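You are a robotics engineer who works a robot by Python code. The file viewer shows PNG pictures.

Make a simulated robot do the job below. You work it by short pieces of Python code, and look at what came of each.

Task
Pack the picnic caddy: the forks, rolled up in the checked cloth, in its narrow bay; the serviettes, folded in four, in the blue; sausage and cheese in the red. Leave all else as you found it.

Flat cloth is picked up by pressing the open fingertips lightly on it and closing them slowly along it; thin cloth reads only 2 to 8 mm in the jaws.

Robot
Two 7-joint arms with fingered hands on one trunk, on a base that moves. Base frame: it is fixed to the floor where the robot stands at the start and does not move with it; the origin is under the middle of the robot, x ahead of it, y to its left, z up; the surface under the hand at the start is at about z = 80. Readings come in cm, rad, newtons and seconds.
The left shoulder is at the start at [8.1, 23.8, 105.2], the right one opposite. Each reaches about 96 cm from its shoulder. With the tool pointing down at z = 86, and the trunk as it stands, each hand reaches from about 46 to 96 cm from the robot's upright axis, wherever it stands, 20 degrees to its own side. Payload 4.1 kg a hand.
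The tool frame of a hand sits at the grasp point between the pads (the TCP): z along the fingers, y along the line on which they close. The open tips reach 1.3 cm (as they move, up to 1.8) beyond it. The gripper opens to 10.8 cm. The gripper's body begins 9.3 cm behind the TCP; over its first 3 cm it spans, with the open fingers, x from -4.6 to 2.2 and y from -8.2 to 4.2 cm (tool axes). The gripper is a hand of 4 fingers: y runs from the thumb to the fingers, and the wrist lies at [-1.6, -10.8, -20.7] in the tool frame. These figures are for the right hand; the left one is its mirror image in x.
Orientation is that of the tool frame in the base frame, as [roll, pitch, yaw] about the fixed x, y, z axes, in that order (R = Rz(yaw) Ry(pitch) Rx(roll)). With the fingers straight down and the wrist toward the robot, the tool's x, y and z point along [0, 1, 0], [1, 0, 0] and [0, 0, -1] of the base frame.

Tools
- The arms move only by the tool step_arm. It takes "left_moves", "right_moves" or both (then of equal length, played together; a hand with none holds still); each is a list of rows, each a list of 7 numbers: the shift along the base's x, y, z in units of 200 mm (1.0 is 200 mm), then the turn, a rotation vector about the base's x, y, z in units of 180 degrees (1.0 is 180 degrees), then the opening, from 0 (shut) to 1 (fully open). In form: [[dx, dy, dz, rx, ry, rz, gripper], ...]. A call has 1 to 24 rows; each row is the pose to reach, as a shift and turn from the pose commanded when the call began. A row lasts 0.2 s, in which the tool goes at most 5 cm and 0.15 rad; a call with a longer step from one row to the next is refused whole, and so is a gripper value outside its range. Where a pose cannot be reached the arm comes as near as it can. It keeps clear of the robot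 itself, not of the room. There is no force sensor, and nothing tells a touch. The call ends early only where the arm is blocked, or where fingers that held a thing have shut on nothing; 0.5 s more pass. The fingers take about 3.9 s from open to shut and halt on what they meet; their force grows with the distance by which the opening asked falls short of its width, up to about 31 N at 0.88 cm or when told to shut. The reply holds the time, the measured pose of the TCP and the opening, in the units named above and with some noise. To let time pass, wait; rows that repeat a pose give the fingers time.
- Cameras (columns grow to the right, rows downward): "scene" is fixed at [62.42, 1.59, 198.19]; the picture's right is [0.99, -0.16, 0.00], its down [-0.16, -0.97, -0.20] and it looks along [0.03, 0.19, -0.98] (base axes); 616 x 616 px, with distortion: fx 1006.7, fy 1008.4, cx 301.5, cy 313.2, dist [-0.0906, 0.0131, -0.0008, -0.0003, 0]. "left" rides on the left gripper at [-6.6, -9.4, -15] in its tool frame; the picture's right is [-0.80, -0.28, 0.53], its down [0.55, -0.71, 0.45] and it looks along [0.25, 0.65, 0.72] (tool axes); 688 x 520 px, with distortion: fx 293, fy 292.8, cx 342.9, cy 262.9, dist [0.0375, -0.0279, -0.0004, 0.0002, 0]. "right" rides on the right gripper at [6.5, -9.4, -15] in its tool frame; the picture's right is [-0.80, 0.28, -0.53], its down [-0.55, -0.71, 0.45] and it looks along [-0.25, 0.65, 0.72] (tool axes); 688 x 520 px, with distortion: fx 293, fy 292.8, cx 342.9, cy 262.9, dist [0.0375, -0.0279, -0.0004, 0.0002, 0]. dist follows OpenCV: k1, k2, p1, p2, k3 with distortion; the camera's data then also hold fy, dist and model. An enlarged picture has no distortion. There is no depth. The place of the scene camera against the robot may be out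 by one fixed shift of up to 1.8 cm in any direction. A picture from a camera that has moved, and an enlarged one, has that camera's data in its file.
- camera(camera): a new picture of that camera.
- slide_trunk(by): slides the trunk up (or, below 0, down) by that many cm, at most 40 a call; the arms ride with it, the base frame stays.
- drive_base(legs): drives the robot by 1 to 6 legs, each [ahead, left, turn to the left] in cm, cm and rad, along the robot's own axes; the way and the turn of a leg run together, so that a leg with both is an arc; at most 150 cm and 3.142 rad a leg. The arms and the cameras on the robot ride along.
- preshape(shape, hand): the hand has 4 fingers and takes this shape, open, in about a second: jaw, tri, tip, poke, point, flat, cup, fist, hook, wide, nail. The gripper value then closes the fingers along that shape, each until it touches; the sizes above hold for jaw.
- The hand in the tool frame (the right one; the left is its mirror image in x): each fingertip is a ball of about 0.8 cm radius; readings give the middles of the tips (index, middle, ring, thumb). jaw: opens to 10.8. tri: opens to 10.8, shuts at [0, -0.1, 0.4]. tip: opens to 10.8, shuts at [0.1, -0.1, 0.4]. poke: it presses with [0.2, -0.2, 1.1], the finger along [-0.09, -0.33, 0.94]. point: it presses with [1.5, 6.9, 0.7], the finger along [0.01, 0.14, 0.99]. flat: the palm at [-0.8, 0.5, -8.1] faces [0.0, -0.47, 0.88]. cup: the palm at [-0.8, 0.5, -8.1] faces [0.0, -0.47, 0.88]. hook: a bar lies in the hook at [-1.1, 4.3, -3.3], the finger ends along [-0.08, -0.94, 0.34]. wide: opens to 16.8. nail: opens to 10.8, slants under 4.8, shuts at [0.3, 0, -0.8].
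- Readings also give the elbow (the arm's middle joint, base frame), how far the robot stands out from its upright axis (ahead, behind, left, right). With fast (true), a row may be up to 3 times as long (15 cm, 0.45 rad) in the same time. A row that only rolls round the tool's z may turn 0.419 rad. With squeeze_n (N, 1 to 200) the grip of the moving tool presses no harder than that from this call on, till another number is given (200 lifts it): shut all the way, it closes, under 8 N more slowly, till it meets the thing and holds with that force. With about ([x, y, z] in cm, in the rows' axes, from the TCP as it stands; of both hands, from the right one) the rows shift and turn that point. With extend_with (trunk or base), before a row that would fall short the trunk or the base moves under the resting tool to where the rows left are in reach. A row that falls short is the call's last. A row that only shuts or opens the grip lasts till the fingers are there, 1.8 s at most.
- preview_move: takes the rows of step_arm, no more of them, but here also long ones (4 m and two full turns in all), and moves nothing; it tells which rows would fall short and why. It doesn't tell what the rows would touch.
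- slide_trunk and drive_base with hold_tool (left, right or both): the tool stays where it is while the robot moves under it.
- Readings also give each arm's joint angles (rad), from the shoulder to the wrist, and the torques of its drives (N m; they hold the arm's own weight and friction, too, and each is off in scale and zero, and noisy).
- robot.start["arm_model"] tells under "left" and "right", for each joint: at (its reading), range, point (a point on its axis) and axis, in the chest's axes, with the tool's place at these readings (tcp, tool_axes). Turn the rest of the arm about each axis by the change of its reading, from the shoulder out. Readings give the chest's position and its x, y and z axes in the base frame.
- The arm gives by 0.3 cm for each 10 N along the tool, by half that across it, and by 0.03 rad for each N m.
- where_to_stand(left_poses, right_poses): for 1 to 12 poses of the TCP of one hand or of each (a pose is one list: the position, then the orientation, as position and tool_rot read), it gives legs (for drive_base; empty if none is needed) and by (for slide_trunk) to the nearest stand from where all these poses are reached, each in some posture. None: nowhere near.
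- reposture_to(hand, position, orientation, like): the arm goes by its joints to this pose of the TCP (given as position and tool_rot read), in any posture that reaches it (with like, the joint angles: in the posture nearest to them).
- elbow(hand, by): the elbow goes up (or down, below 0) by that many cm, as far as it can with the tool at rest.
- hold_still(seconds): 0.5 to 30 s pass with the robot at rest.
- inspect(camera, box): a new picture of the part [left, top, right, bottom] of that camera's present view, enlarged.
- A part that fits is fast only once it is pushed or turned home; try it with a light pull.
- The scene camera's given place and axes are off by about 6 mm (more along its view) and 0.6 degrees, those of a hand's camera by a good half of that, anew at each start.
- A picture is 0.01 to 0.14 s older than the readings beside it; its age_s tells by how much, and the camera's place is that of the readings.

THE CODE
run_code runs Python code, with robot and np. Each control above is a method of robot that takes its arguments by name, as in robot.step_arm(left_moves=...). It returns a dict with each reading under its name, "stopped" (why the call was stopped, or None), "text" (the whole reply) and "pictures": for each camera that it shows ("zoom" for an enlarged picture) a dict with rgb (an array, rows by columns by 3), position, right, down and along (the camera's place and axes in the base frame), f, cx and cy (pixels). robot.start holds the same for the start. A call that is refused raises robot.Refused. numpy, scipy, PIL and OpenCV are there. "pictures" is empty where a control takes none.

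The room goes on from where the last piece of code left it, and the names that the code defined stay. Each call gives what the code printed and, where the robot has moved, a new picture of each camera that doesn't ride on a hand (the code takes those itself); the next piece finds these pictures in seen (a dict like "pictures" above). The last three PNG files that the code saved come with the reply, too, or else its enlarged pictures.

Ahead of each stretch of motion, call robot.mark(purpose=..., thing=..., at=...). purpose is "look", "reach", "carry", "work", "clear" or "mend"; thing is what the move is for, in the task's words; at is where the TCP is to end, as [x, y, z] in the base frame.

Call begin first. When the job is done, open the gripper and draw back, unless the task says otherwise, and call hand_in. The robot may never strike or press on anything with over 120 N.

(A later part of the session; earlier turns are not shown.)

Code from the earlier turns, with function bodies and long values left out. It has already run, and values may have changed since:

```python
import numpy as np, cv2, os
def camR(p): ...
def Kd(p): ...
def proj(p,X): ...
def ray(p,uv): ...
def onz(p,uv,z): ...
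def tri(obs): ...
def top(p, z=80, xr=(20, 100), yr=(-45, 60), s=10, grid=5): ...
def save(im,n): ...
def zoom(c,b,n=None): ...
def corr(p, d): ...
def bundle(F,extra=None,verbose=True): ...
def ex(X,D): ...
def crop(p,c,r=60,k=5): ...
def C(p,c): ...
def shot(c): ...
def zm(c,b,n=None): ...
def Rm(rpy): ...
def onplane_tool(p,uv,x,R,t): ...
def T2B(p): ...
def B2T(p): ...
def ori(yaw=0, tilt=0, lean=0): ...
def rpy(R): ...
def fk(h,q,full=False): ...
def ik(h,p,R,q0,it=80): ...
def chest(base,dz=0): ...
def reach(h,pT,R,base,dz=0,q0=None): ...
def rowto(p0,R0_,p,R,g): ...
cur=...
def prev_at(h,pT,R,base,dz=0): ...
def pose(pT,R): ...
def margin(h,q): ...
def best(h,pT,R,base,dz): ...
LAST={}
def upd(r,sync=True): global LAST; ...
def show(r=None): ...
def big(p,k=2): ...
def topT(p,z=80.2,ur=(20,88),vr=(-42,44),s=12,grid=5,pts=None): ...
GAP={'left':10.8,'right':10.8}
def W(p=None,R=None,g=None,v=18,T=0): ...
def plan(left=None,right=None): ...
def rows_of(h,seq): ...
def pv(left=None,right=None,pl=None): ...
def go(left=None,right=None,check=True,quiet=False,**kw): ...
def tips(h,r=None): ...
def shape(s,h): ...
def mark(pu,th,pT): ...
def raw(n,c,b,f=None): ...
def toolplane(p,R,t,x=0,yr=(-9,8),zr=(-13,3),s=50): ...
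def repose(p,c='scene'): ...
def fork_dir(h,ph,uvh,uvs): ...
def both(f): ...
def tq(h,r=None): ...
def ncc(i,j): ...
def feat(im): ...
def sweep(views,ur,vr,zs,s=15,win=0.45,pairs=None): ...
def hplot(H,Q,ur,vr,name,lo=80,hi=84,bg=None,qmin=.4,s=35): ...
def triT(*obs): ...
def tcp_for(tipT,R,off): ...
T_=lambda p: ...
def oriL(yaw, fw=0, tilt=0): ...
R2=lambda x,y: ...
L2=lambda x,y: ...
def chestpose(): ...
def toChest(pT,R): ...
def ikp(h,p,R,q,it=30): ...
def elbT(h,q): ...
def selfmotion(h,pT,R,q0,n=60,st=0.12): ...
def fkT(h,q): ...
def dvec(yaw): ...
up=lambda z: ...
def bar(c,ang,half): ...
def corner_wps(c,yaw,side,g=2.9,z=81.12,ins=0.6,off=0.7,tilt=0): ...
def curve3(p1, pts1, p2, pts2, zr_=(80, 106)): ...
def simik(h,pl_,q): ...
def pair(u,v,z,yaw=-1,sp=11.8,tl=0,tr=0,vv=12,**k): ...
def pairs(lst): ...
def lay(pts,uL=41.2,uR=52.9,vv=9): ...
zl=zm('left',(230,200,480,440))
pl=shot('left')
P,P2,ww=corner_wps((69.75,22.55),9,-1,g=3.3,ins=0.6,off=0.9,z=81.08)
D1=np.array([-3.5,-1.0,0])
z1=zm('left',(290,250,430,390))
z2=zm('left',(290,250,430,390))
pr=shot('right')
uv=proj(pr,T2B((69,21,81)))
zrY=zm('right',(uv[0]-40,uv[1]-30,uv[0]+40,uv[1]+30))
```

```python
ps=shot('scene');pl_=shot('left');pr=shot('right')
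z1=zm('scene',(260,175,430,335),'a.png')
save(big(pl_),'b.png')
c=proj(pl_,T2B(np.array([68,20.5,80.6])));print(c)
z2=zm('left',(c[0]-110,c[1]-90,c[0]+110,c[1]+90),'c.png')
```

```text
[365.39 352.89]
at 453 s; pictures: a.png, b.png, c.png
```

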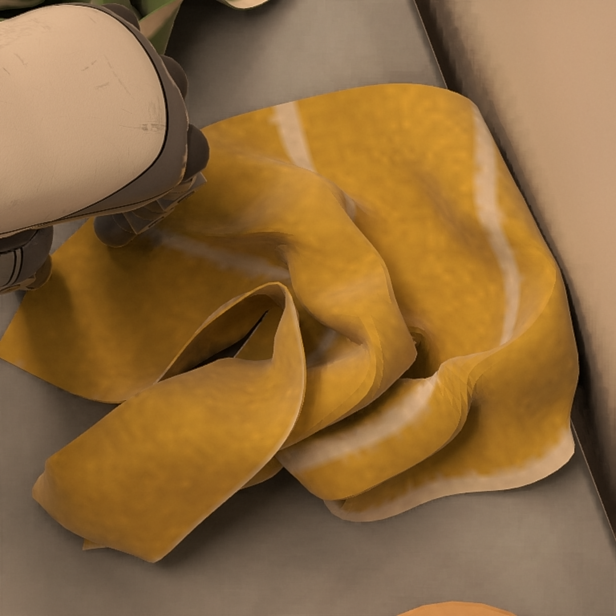

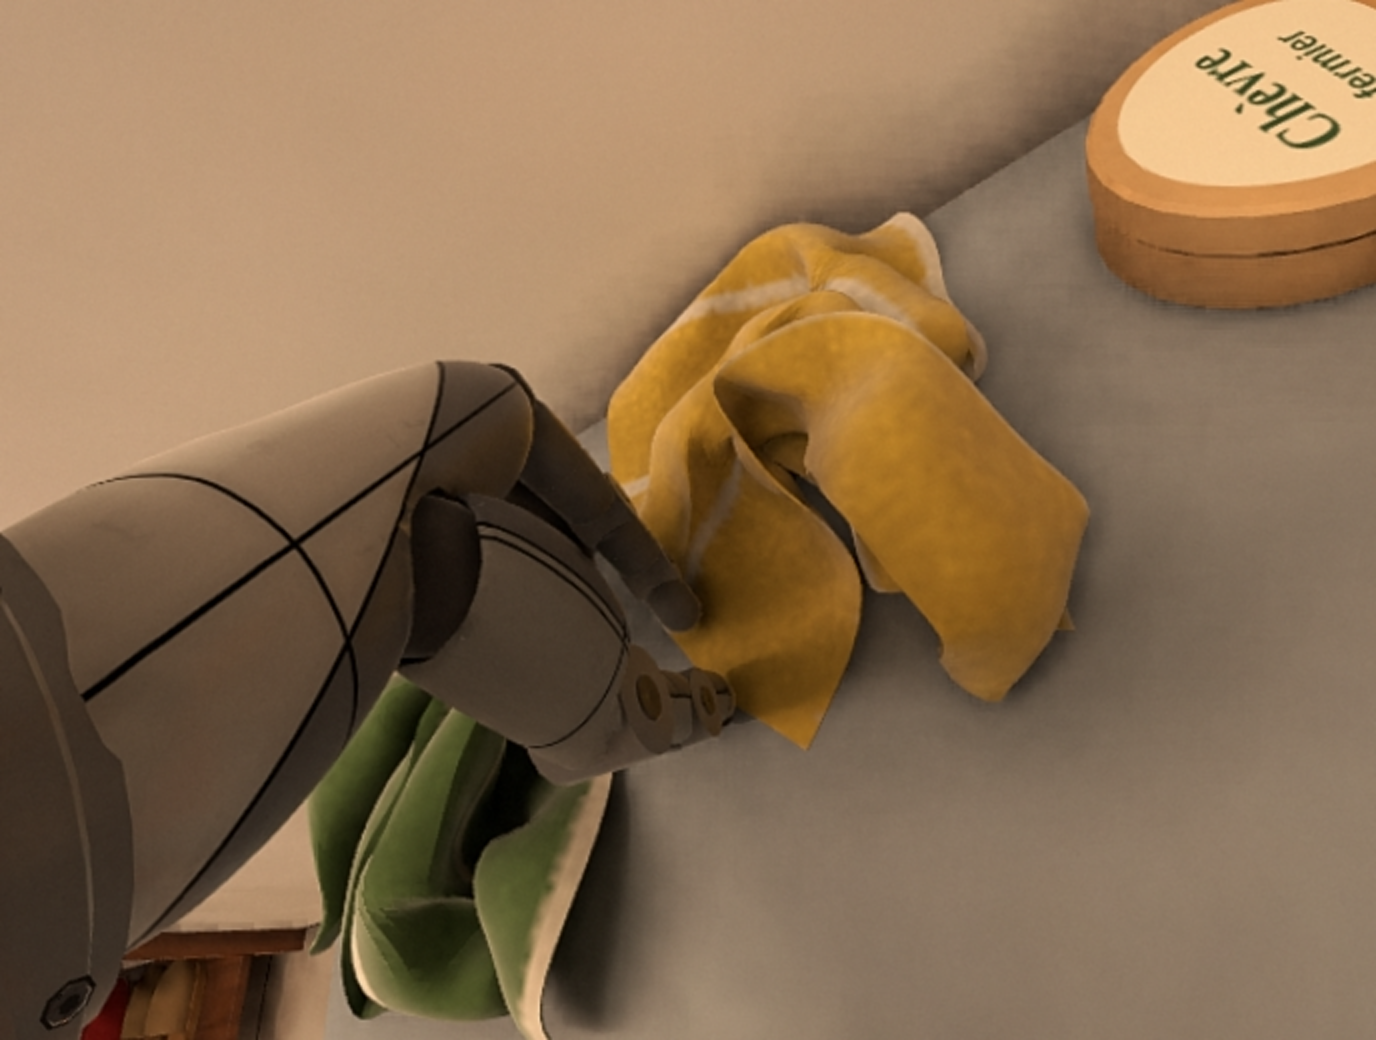

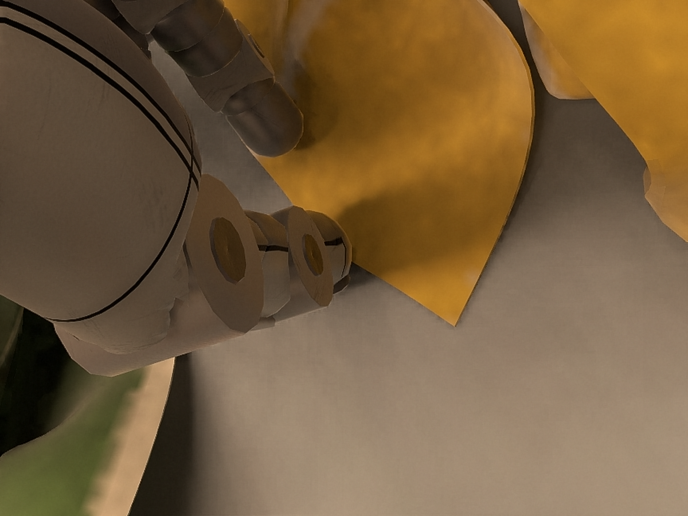

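```python
print('A',triT((z1,(0,356)),(z2,(454,325))), B2T(onz(z2,(454,325),80.25)))
print('AD',[B2T(onz(z2,q,80.25)).round(2) for q in [(400,292),(354,263),(292,205),(256,157),(225,120)]])
print('AB',[B2T(onz(z2,q,80.25)).round(2) for q in [(480,272),(505,225),(526,170),(534,100)]])
print(curve3(z2,[(480,272),(505,225),(526,170),(534,100),(520,50),(490,0)],z1,[(0,356),(45,380),(90,398),(120,402),(160,380),(200,328),(240,296),(275,283)],(79.5,88)))
im=topT(pl_,80.25,(62,78),(12,28),50,1)
save(im,'a.png')
```

```text
A (array([66.34, 18.66, 80.07]), [0.13, 0.13]) [66.25 18.72 80.25]
AD [array([67.17, 19.63, 80.25]), array([68.05, 20.47, 80.25]), array([69.81, 21.67, 80.25]), array([71.32, 22.39, 80.25]), array([72.65, 23.1 , 80.25])]
AB [array([67.02, 17.93, 80.25]), array([67.7 , 17.17, 80.25]), array([68.58, 16.42, 80.25]), array([69.9 , 15.78, 80.25])]
[[66.89 17.81 80.67  0.03]
 [67.58 17.09 80.61  0.13]
 [68.43 16.35 80.64  0.19]
 [69.27 15.58 81.54  0.06]
 [68.94 15.11 84.09  0.08]
 [71.   15.49 82.62  0.05]]
at 453 s; pictures: a.png
```

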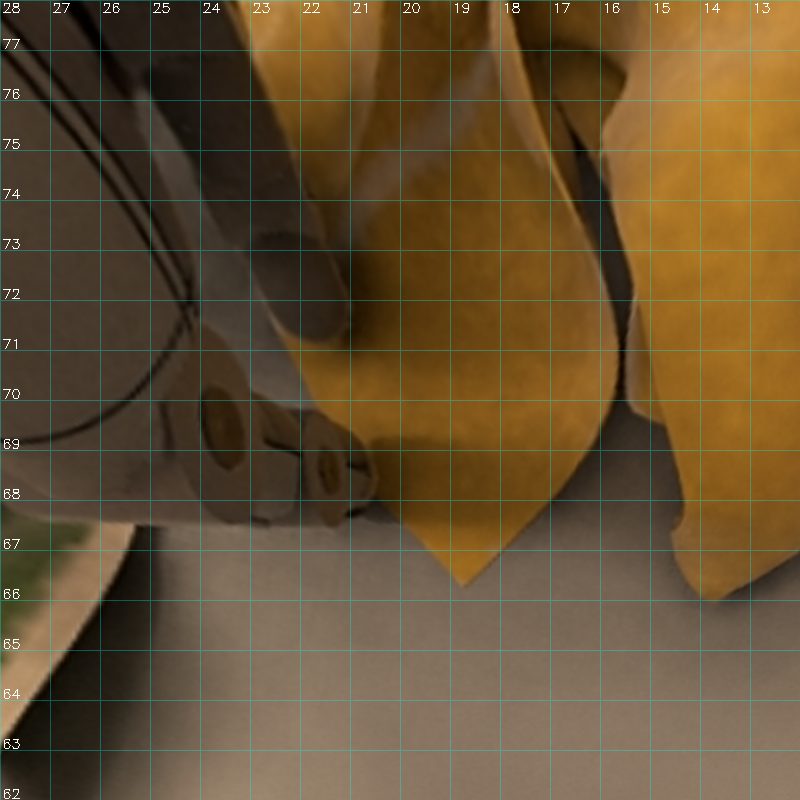

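```python
th=np.array([67.5,18.65,81.1]);yaw=35.5;g=3.1
d=dvec(yaw);P=th+d*(g/2+0.78);P2=P+d*(g/2-0.2)
print(P,P2)
ww=[W(B2T(cur['left'][0])+up(1.0),None,None,v=4),W(P+up(1.3),ori(yaw,2.2),g,v=6),W(P,v=2.5)]
print(pv(left=ww+[W(P2)]))
print(simik('left',plan(ww,None),np.array(LAST['left_joint angles'])))
```

```text
[69.4 20.  81.1] [70.5  20.79 81.1 ]
(True, 11, 'every row is in reach\nleft fingertips at the last pose, as now bent (base frame): [[67.1, 33.4, 80.7], [64.9, 32.6, 86.1], [63.4, 33.6, 87.0], [64.7, 31.2, 80.7]]')
[[ 1.2   0.66 -1.53  1.3   0.75 -0.93  1.42]
 [ 1.2   0.67 -1.53  1.31  0.76 -0.93  1.41]
 [ 1.2   0.66 -1.53  1.31  0.75 -0.96  1.45]
 [ 1.2   0.64 -1.52  1.31  0.72 -1.05  1.56]
 [ 1.2   0.61 -1.51  1.3   0.69 -1.15  1.68]
 [ 1.2   0.57 -1.5   1.28  0.69 -1.24  1.78]
 [ 1.2   0.55 -1.5   1.26  0.69 -1.29  1.83]
 [ 1.2   0.55 -1.5   1.26  0.69 -1.29  1.83]
 [ 1.2   0.54 -1.5   1.25  0.68 -1.28  1.84]
 [ 1.19  0.54 -1.51  1.24  0.68 -1.28  1.84]
 [ 1.19  0.53 -1.51  1.24  0.68 -1.27  1.84]]
at 453 s; pictures: scene
```

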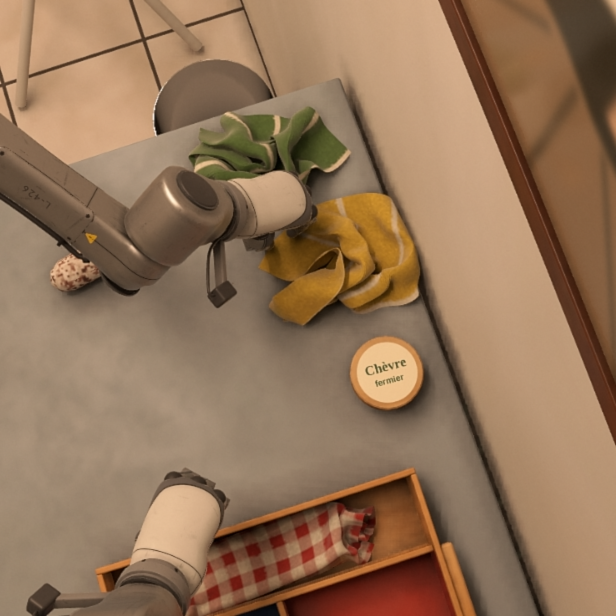

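```python
mark('mend','yellow serviette',P)
r=go(left=ww);print(tips('left'))
pl_=shot('left');c=proj(pl_,T2B(np.array([68.5,19.5,80.6])))
z2=zm('left',(c[0]-100,c[1]-80,c[0]+100,c[1]+80),'c.png')
```

```text
left N 11 t 455.2 T [69.38 19.98 81.37] err [-0.02 -0.02  0.27] rerr [-0.1  0.1 -0.2] gap 2.98 q [ 1.19  0.55 -1.5   1.27  0.67 -1.29  1.84]
[[71.18 21.24 81.06]
 [68.44 20.38 86.49]
 [67.02 21.62 87.29]
 [67.37 18.7  80.94]]
at 455 s; pictures: scene, c.png
```

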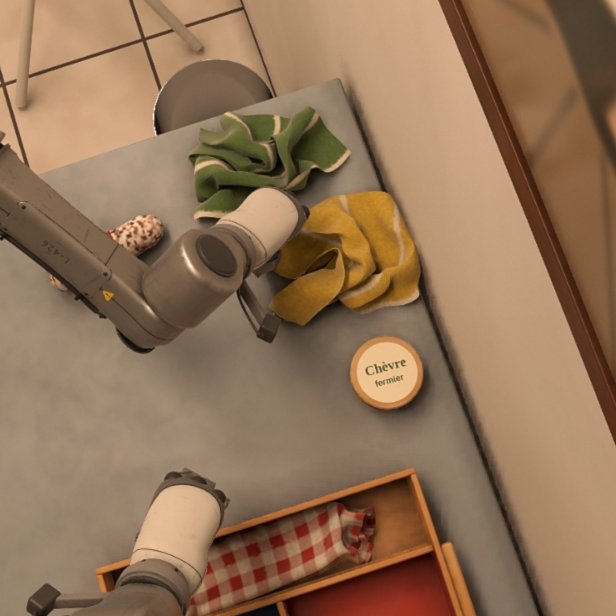

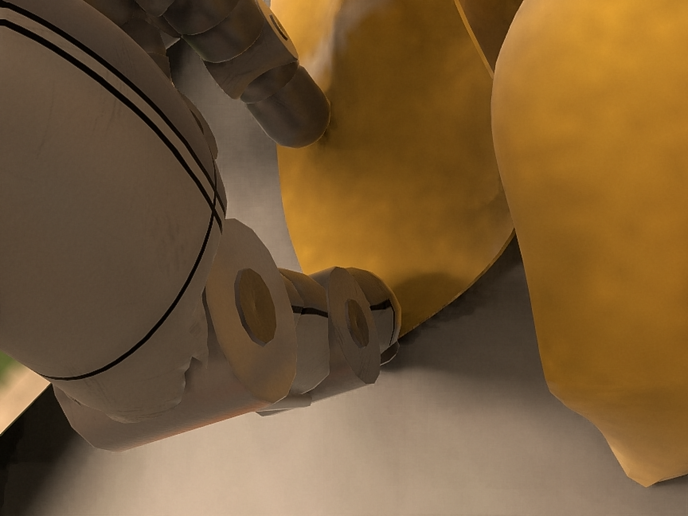

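```python
mark('reach','yellow serviette',P2)
Pm=P+d*0.75
r=go(left=[W(P,ori(yaw,0.7),g,T=.3),W(Pm,ori(yaw,1.2),g-1.5,T=1.3)]);print(tips('left'))
z2=zm('left',(c[0]-100,c[1]-80,c[0]+100,c[1]+80),'c.png')
```

```text
left N 9 t 458.1 T [70.   20.38 81.28] err [-0.01 -0.06  0.18] rerr [-0.2  0.1 -0.1] gap 1.22 q [ 1.19  0.54 -1.49  1.23  0.7  -1.27  1.81]
[[70.97 20.99 80.95]
 [68.92 20.93 86.64]
 [67.72 22.09 87.21]
 [68.86 19.66 80.95]]
at 458 s; pictures: scene, c.png
```

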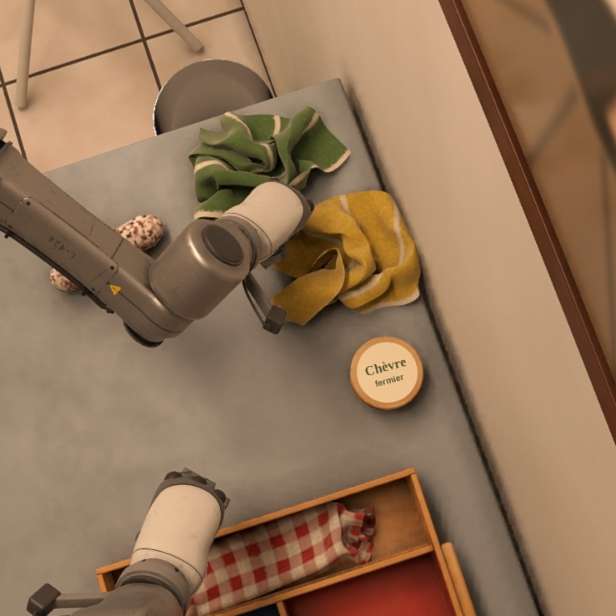

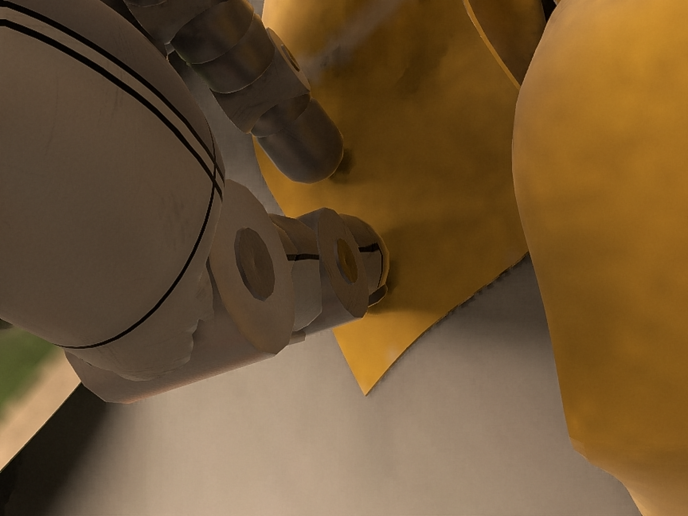

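```python
print('A',B2T(onz(z2,(366,396),80.25)))
print([B2T(onz(z2,q,80.25)).round(2) for q in [(335,335),(280,210),(255,150),(430,325),(480,290),(528,252)]])
c=proj(shot('left'),T2B(np.array([69.7,20.2,80.6])))
z3=zm('left',(c[0]-58,c[1]-44,c[0]+58,c[1]+44),'a.png')
pr=shot('right');c2=proj(pr,T2B(np.array([69.7,20.2,80.6])));print(c2)
save(big(pr),'b.png')
```

```text
A [66.87 19.07 80.25]
[array([67.79, 20.01, 80.25]), array([70.05, 22.05, 80.25]), array([71.33, 23.17, 80.25]), array([68.27, 18.07, 80.25]), array([69.  , 17.23, 80.25]), array([69.77, 16.45, 80.25])]
[346.76 172.95]
at 458 s; pictures: a.png, b.png
```

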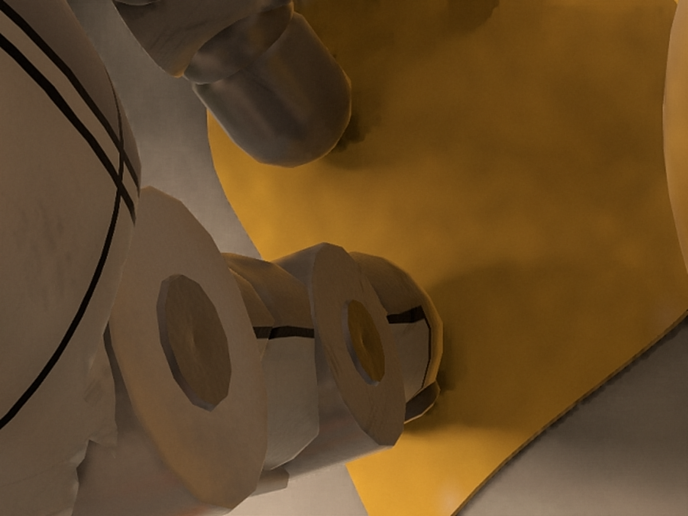

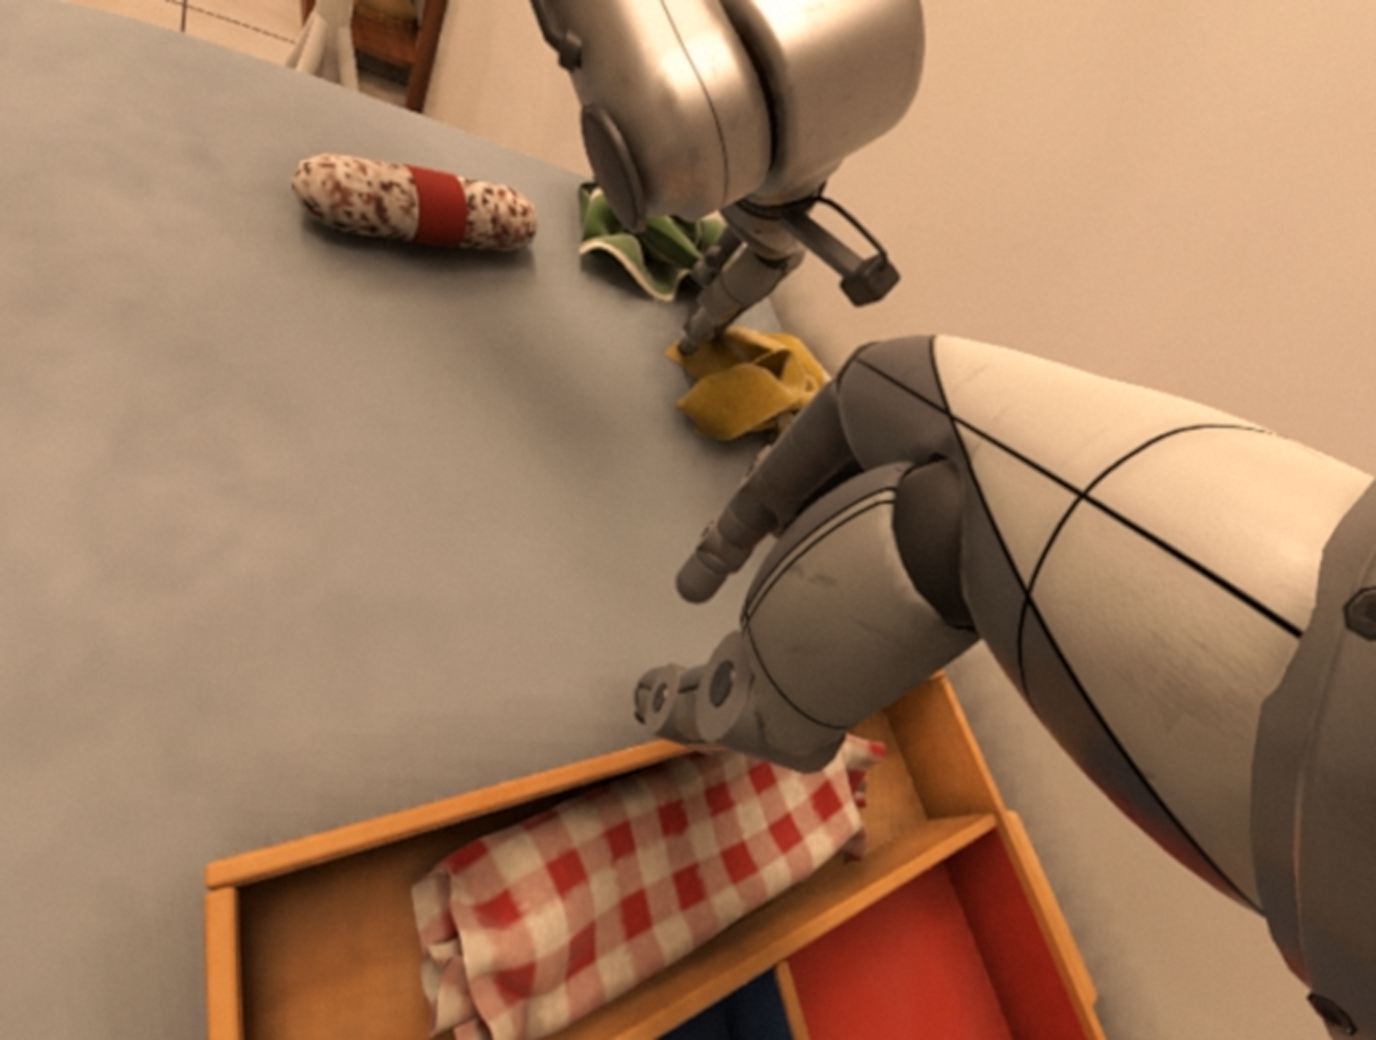

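```python
z4=zm('right',(315,140,430,226),'a.png')
z5=zm('scene',(260,175,430,335),'b.png')
c=proj(shot('left'),T2B(np.array([73,15,82])))
z6=zm('left',(c[0]-170,c[1]-130,c[0]+170,c[1]+130),'c.png')
```

```text
at 458 s; pictures: a.png, b.png, c.png
```

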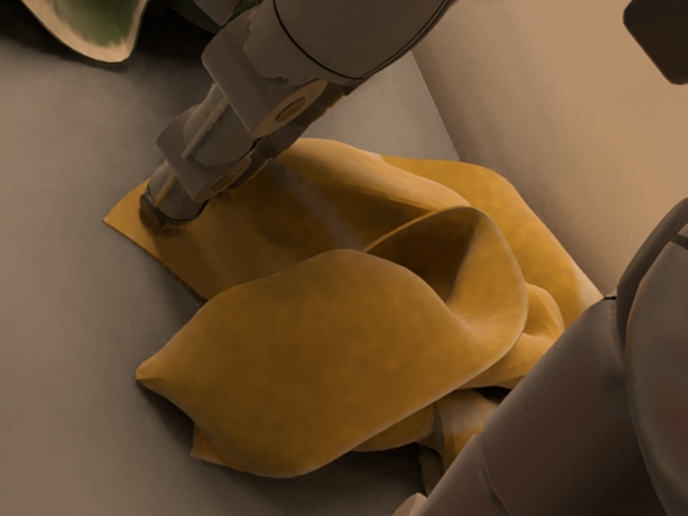

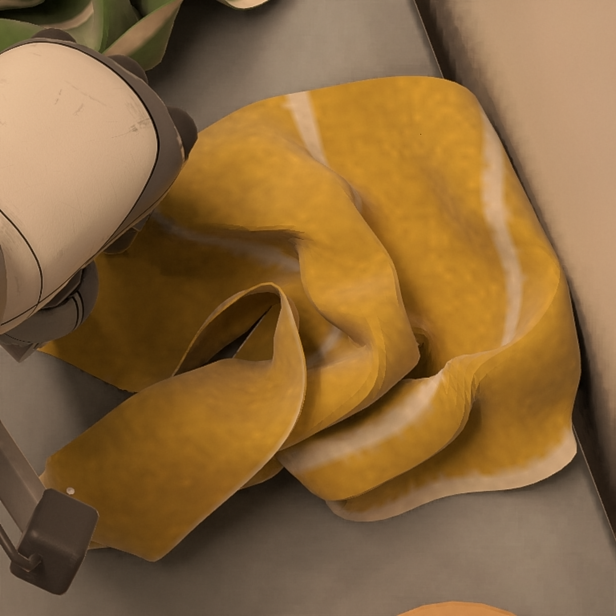

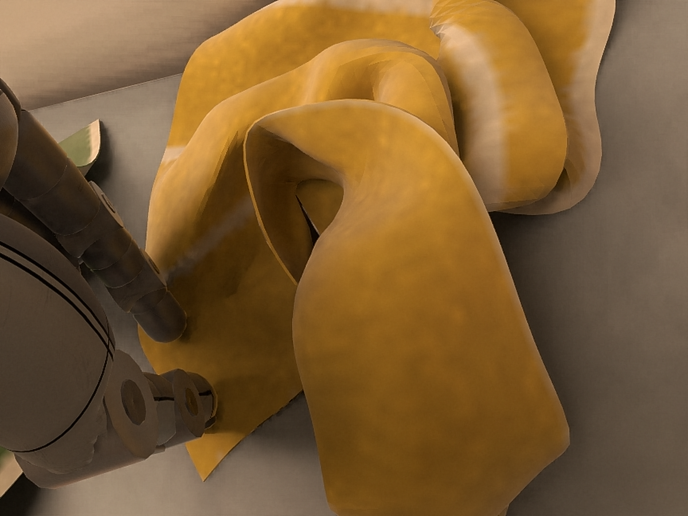

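```python
Pq=B2T(cur['left'][0]);
r=go(left=[W(Pq-up(0.2),None,1.6,T=.4),W(Pq-up(0.2)+d*0.35,ori(yaw,1.6),0.3,T=1.6),W(None,None,0,T=.5)]);print(tips('left'))
c=proj(shot('left'),T2B(np.array([69.7,20.2,80.6])))
z3=zm('left',(c[0]-80,c[1]-60,c[0]+80,c[1]+60),'a.png')
z4=zm('right',(315,140,430,226),'b.png')
```

```text
left N 14 t 461.9 T [70.31 20.6  81.13] err [ 0.02 -0.04  0.23] rerr [-0.   0.2 -0.1] gap 0.44 q [ 1.19  0.53 -1.49  1.21  0.69 -1.26  1.8 ]
[[70.71 20.69 80.92]
 [69.45 21.11 87.46]
 [68.27 22.38 88.19]
 [69.98 20.14 81.03]]
at 462 s; pictures: scene, a.png, b.png
```

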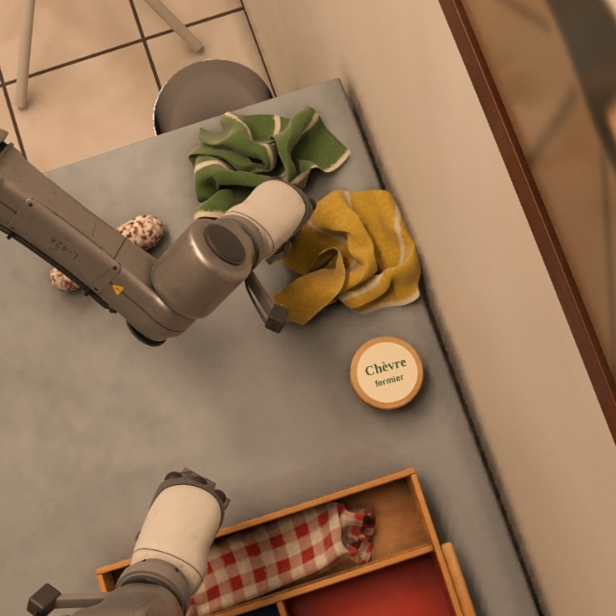

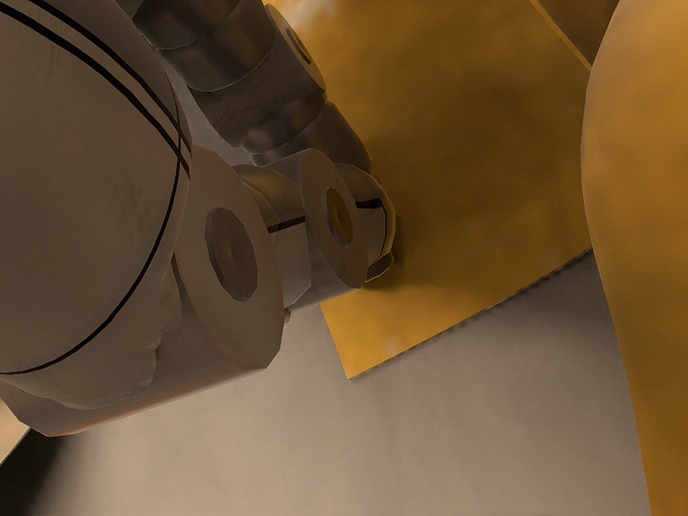

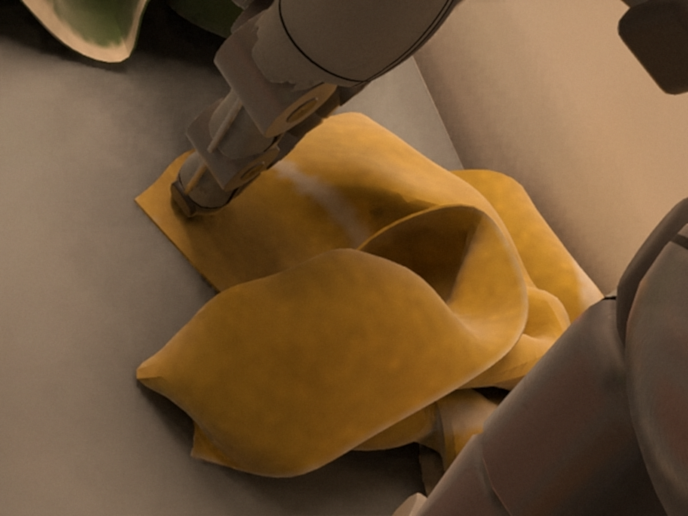

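```python
z4=zm('right',(315,140,430,226),'a.png')
z5=zm('scene',(260,175,430,335),'b.png')
c=proj(shot('left'),T2B(np.array([75,23,82])))
z6=zm('left',(c[0]-120,c[1]-90,c[0]+120,c[1]+90),'c.png')
print('A',B2T(onz(z3,(348,379),80.25)),triT((z3,(348,379)),(z4,(135,200))))
```

```text
A [68.13 19.98 80.25] (array([68.14, 20.15, 80.08]), [0.05, 0.05])
at 462 s; pictures: a.png, b.png, c.png
```

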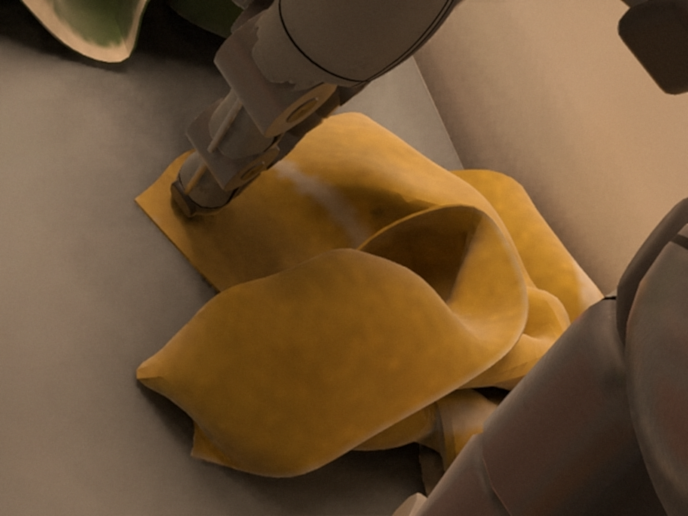

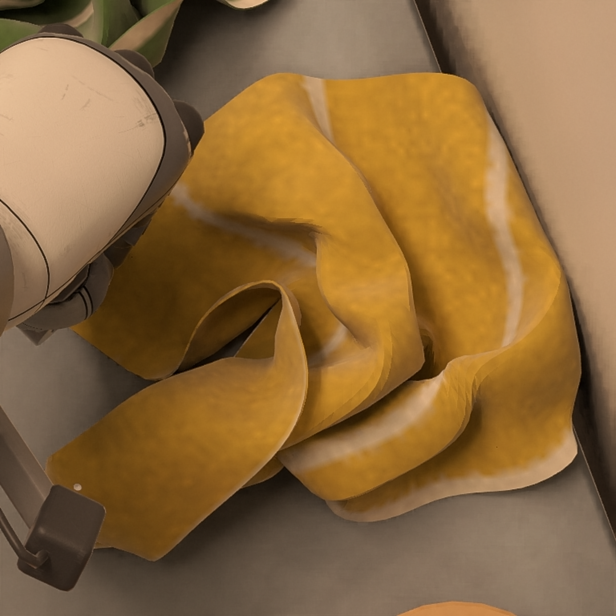

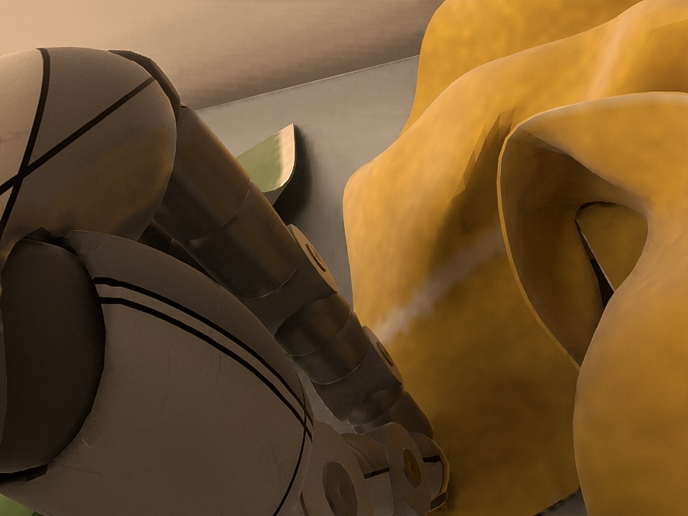

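```python
print('hump edge top',triT((z5,(275,75)),(z4,(345,113)),(z6,(346,190))))
print('stripe1 edge',triT((z5,(176,190)),(z4,(278,163)),(z6,(378,338))))
print('AD edge',curve3(z6,[(352,300),(347,260),(343,220),(346,185)],z5,[(176,190),(190,155),(205,125),(240,97),(275,75),(300,75)],(80,88)))
print('ridge',curve3(z6,[(360,168),(400,135),(430,100),(480,67),(540,46),(600,25)],z5,[(275,75),(300,85),(330,140),(365,185),(395,240),(405,300),(400,350)],(80,88)))
print('AB',curve3(z6,[(578,368),(545,325),(515,270),(500,200),(503,150),(520,122),(570,103),(630,94)],z5,[(160,380),(178,365),(195,330),(225,297),(255,283),(280,285),(297,310),(304,360),(302,410),(285,445)],(80,90)))
print('stripe2 edge',B2T(onz(z5,(312,77),80.4)),B2T(onz(z5,(312,77),82)))
```

```text
hump edge top (array([78.07, 24.96, 80.67]), [0.34, 0.37, 0.11])
stripe1 edge (array([73.53, 22.02, 80.9 ]), [0.27, 0.03, 0.26])
AD edge [[73.28 21.44 83.03  8.43]
 [75.43 23.61 81.29  0.29]
 [76.57 23.98 81.5   0.2 ]
 [77.78 24.34 81.44  0.12]]
ridge [[78.47 24.22 81.23  0.3 ]
 [78.92 22.62 81.77  0.14]
 [79.02 21.09 82.73  0.36]
 [79.41 19.57 83.06  0.43]
 [79.67 18.06 83.03  0.26]
 [79.59 16.5  83.3   0.39]]
AB [[71.3  15.35 84.02  0.02]
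 [72.56 16.6  83.06  0.17]
 [71.93 15.54 86.21  0.05]
 [74.19 16.97 84.86  0.25]
 [74.9  16.81 85.37  0.29]
 [75.39 16.52 85.46  0.38]
 [75.64 15.63 85.43  0.12]
 [75.38 14.44 85.67  0.14]]
stripe2 edge [79.45 24.26 80.4 ] [79.2 23.8 82. ]
at 462 s; pictures: none, as the robot has not moved
```

```python
Pq=B2T(cur['left'][0])
for yw,fw in [(-70,0),(-70,-10),(-70,-18)]:
    G=np.array([74.4,15.5,84.0])
    ww=[W(Pq+up(2.0),None,0.5,v=6),W((72,18,88.5),None if 0 else oriL(-25,fw/2),3.0),W(G+np.array([-.8,0,4.5]),oriL(yw,fw),4.6),W(G,v=6)]
    print(yw,fw,pv(left=ww)[2][:200])
    print(simik('left',plan(ww,None),np.array(LAST['left_joint angles']))[-1])
```

```text
-70 0 left hand would fall short: row 20, 21, 22, 23, 24 (row 20: the arm is stretched; short by 0.4 cm and 0.035 rad; no clear posture reaches the last pose from here; it does with the base 10.0 cm ahead a
[ 1.24  0.31 -0.79  0.49  1.57 -1.14 -1.05]
-70 -10 every row is in reach
left fingertips at the last pose, as now bent (base frame): [[70.8, 27.4, 83.7], [70.3, 28.3, 90.3], [71.6, 29.4, 91.4], [70.3, 28.2, 83.8]]
[ 1.29  0.43 -1.23  0.64  1.97 -0.83 -1.1 ]
-70 -18 every row is in reach
left fingertips at the last pose, as now bent (base frame): [[70.8, 27.4, 83.7], [69.4, 28.2, 90.2], [70.5, 29.2, 91.4], [70.4, 28.2, 83.7]]
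[ 1.28  0.57 -1.41  0.94  1.96 -0.55 -0.99]
at 462 s; pictures: scene
```

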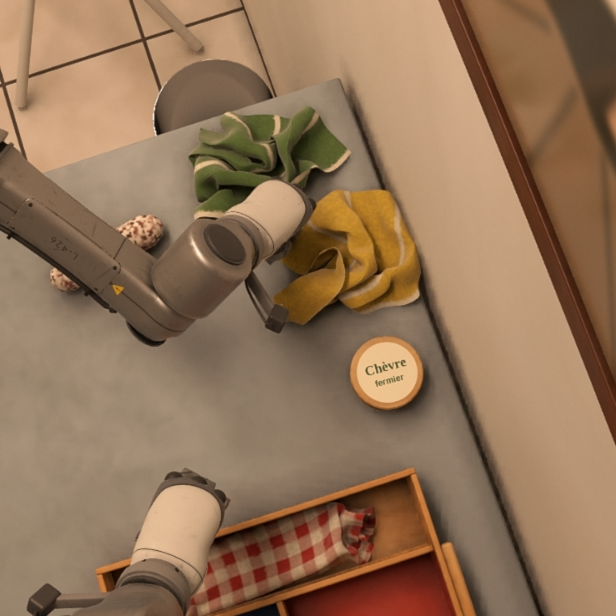

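```python
G=np.array([75.2,15.0,84.0])
mark('reach','yellow serviette',G)
ww=[W(Pq+up(2.2),None,0.5,v=6),W((71.8,19,87.0),ori(22,3),2.0),W(G+up(4.2),ori(0,6),3.0,v=10)]
r=go(left=ww);print(tips('left'))
pl_=shot('left');c=proj(pl_,T2B(np.array([74,16,84])))
z6=zm('left',(c[0]-120,c[1]-90,c[0]+120,c[1]+90),'c.png')
z4=zm('right',(315,135,430,221),'a.png')
```

```text
left N 10 t 465.0 T [75.19 15.06 88.11] err [-0.01  0.06 -0.09] rerr [0.1 0.1 0. ] gap 2.96 q [ 1.3   0.58 -1.52  1.22  0.74 -0.85  1.31]
[[77.44 15.07 87.9 ]
 [74.24 15.93 93.14]
 [73.77 17.7  93.98]
 [72.85 15.19 87.51]]
at 465 s; pictures: scene, c.png, a.png
```

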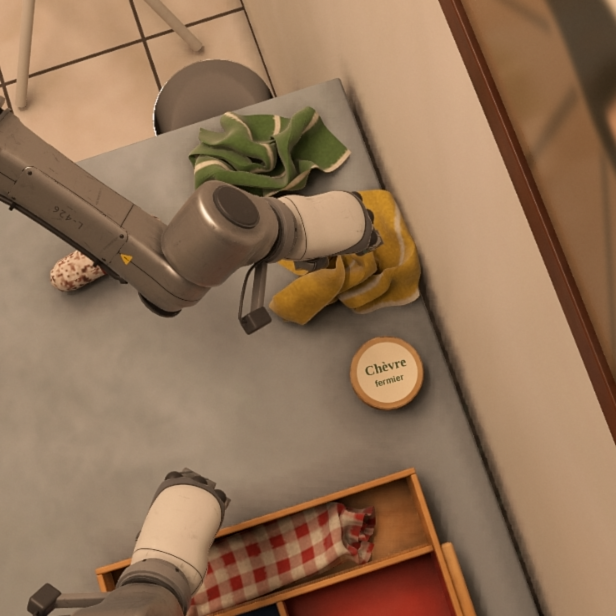

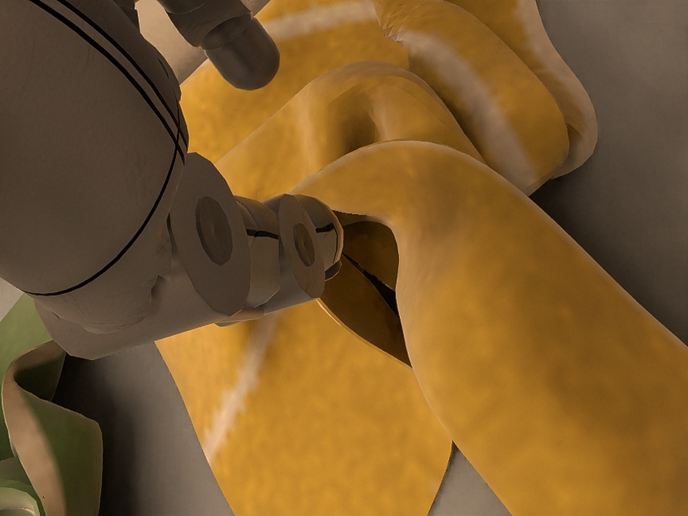

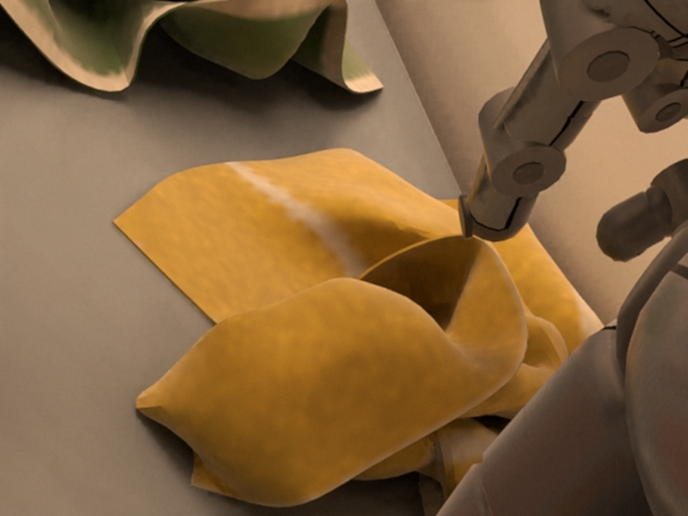

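```python
print(curve3(z6,[(300,190),(330,165),(370,146),(420,141),(470,155),(520,190),(580,243)],z4,[(430,240),(470,236),(495,247),(515,280),(526,320),(522,360),(495,392),(450,420),(400,448),(350,482)],(80,90)))
print('crease',curve3(z6,[(390,225),(398,260),(398,310),(412,368)],z4,[(450,335),(430,308),(395,288),(350,279),(300,292)],(80,90)))
print('A',B2T(onz(z4,(113,222),80.25)))
```

```text
[[75.14 15.79 85.82  0.3 ]
 [75.35 14.89 85.76  0.22]
 [75.37 13.86 85.55  0.11]
 [75.   12.78 85.25  1.4 ]
 [73.44 11.66 86.33  5.66]
 [72.7  11.22 85.46  0.04]
 [71.52 10.78 84.68  0.21]]
crease [[74.27 14.64 83.93  0.22]
 [73.06 14.52 84.62  0.23]
 [72.   14.86 84.8   0.37]
 [70.82 14.99 84.8   0.33]]
A [67.27 20.15 80.25]
at 465 s; pictures: none, as the robot has not moved
```

```python
G=np.array([74.9,14.9,84.7])
mark('reach','yellow serviette',G)
r=go(left=[W(G,ori(0,2),3.0,v=5),W(None,None,0.3,T=1.4),W(None,None,0,T=.5)]);print(tips('left'))
pl_=shot('left');c=proj(pl_,T2B(G))
z6=zm('left',(c[0]-120,c[1]-90,c[0]+120,c[1]+90),'c.png')
z4=zm('right',(315,135,430,221),'a.png')
```

```text
left N 15 t 469.7 T [74.92 14.91 84.64] err [ 0.02  0.01 -0.06] rerr [0.2 0.  0. ] gap 0.47 q [ 1.28  0.53 -1.53  1.11  0.83 -0.83  1.23]
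[[75.55 14.74 84.35]
 [74.38 15.8  90.93]
 [74.35 17.65 91.72]
 [74.15 14.83 84.34]]
at 470 s; pictures: scene, c.png, a.png
```

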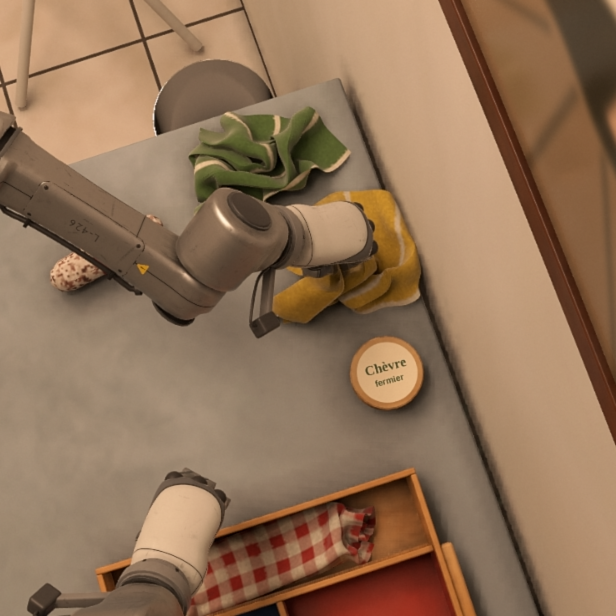

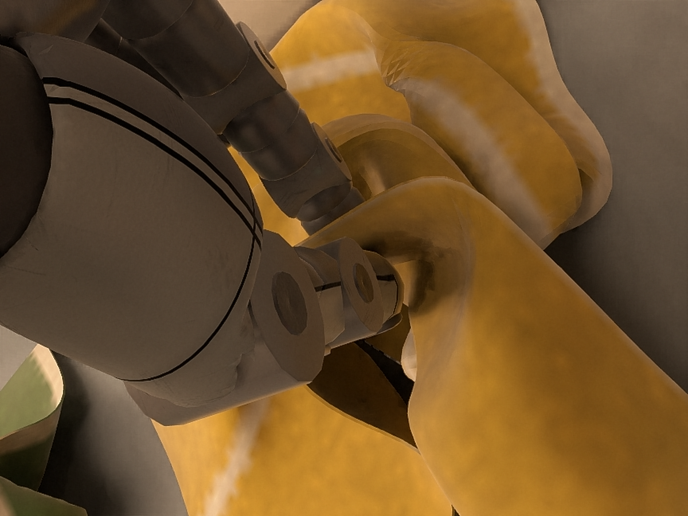

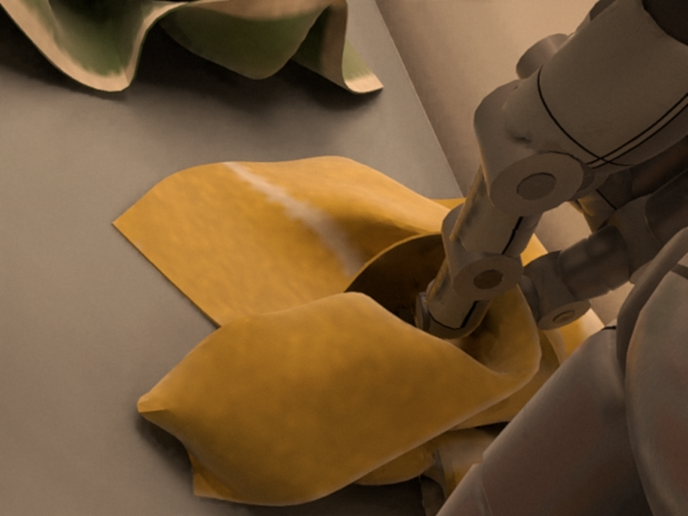

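```python
ww=[W((73.5,14.8,91),ori(-2,0),v=12),W((66,14,101),ori(-10,0),v=16),W((53,12.5,107),ori(-15,0),v=16)]
print(simik('left',plan(ww,None),np.array(LAST['left_joint angles']))[::2])
mark('carry','yellow serviette',(53,12.5,107))
r=go(left=ww)
pl_=shot('left');pr=shot('right');save(big(pl_),'a.png');save(big(pr),'b.png')
z5=zm('scene',(60,170,330,440),'c.png')
```

```text
[[ 1.3   0.54 -1.53  1.13  0.87 -0.84  1.2 ]
 [ 1.35  0.6  -1.5   1.22  0.94 -0.9   1.16]
 [ 1.4   0.69 -1.48  1.4   0.97 -0.97  1.15]
 [ 1.45  0.81 -1.45  1.62  1.01 -1.03  1.15]
 [ 1.48  0.9  -1.43  1.82  1.01 -1.09  1.2 ]
 [ 1.5   0.98 -1.4   2.03  1.02 -1.16  1.28]
 [ 1.52  1.02 -1.39  2.16  1.03 -1.21  1.33]]
left N 13 t 472.9 T [ 52.99  12.6  106.92] err [-0.01  0.1  -0.08] rerr [ 0.1 -0.1 -0. ] gap 0.11 q [ 1.53  1.03 -1.4   2.17  1.02 -1.21  1.34]
at 475 s; pictures: scene, a.png, b.png, c.png
```

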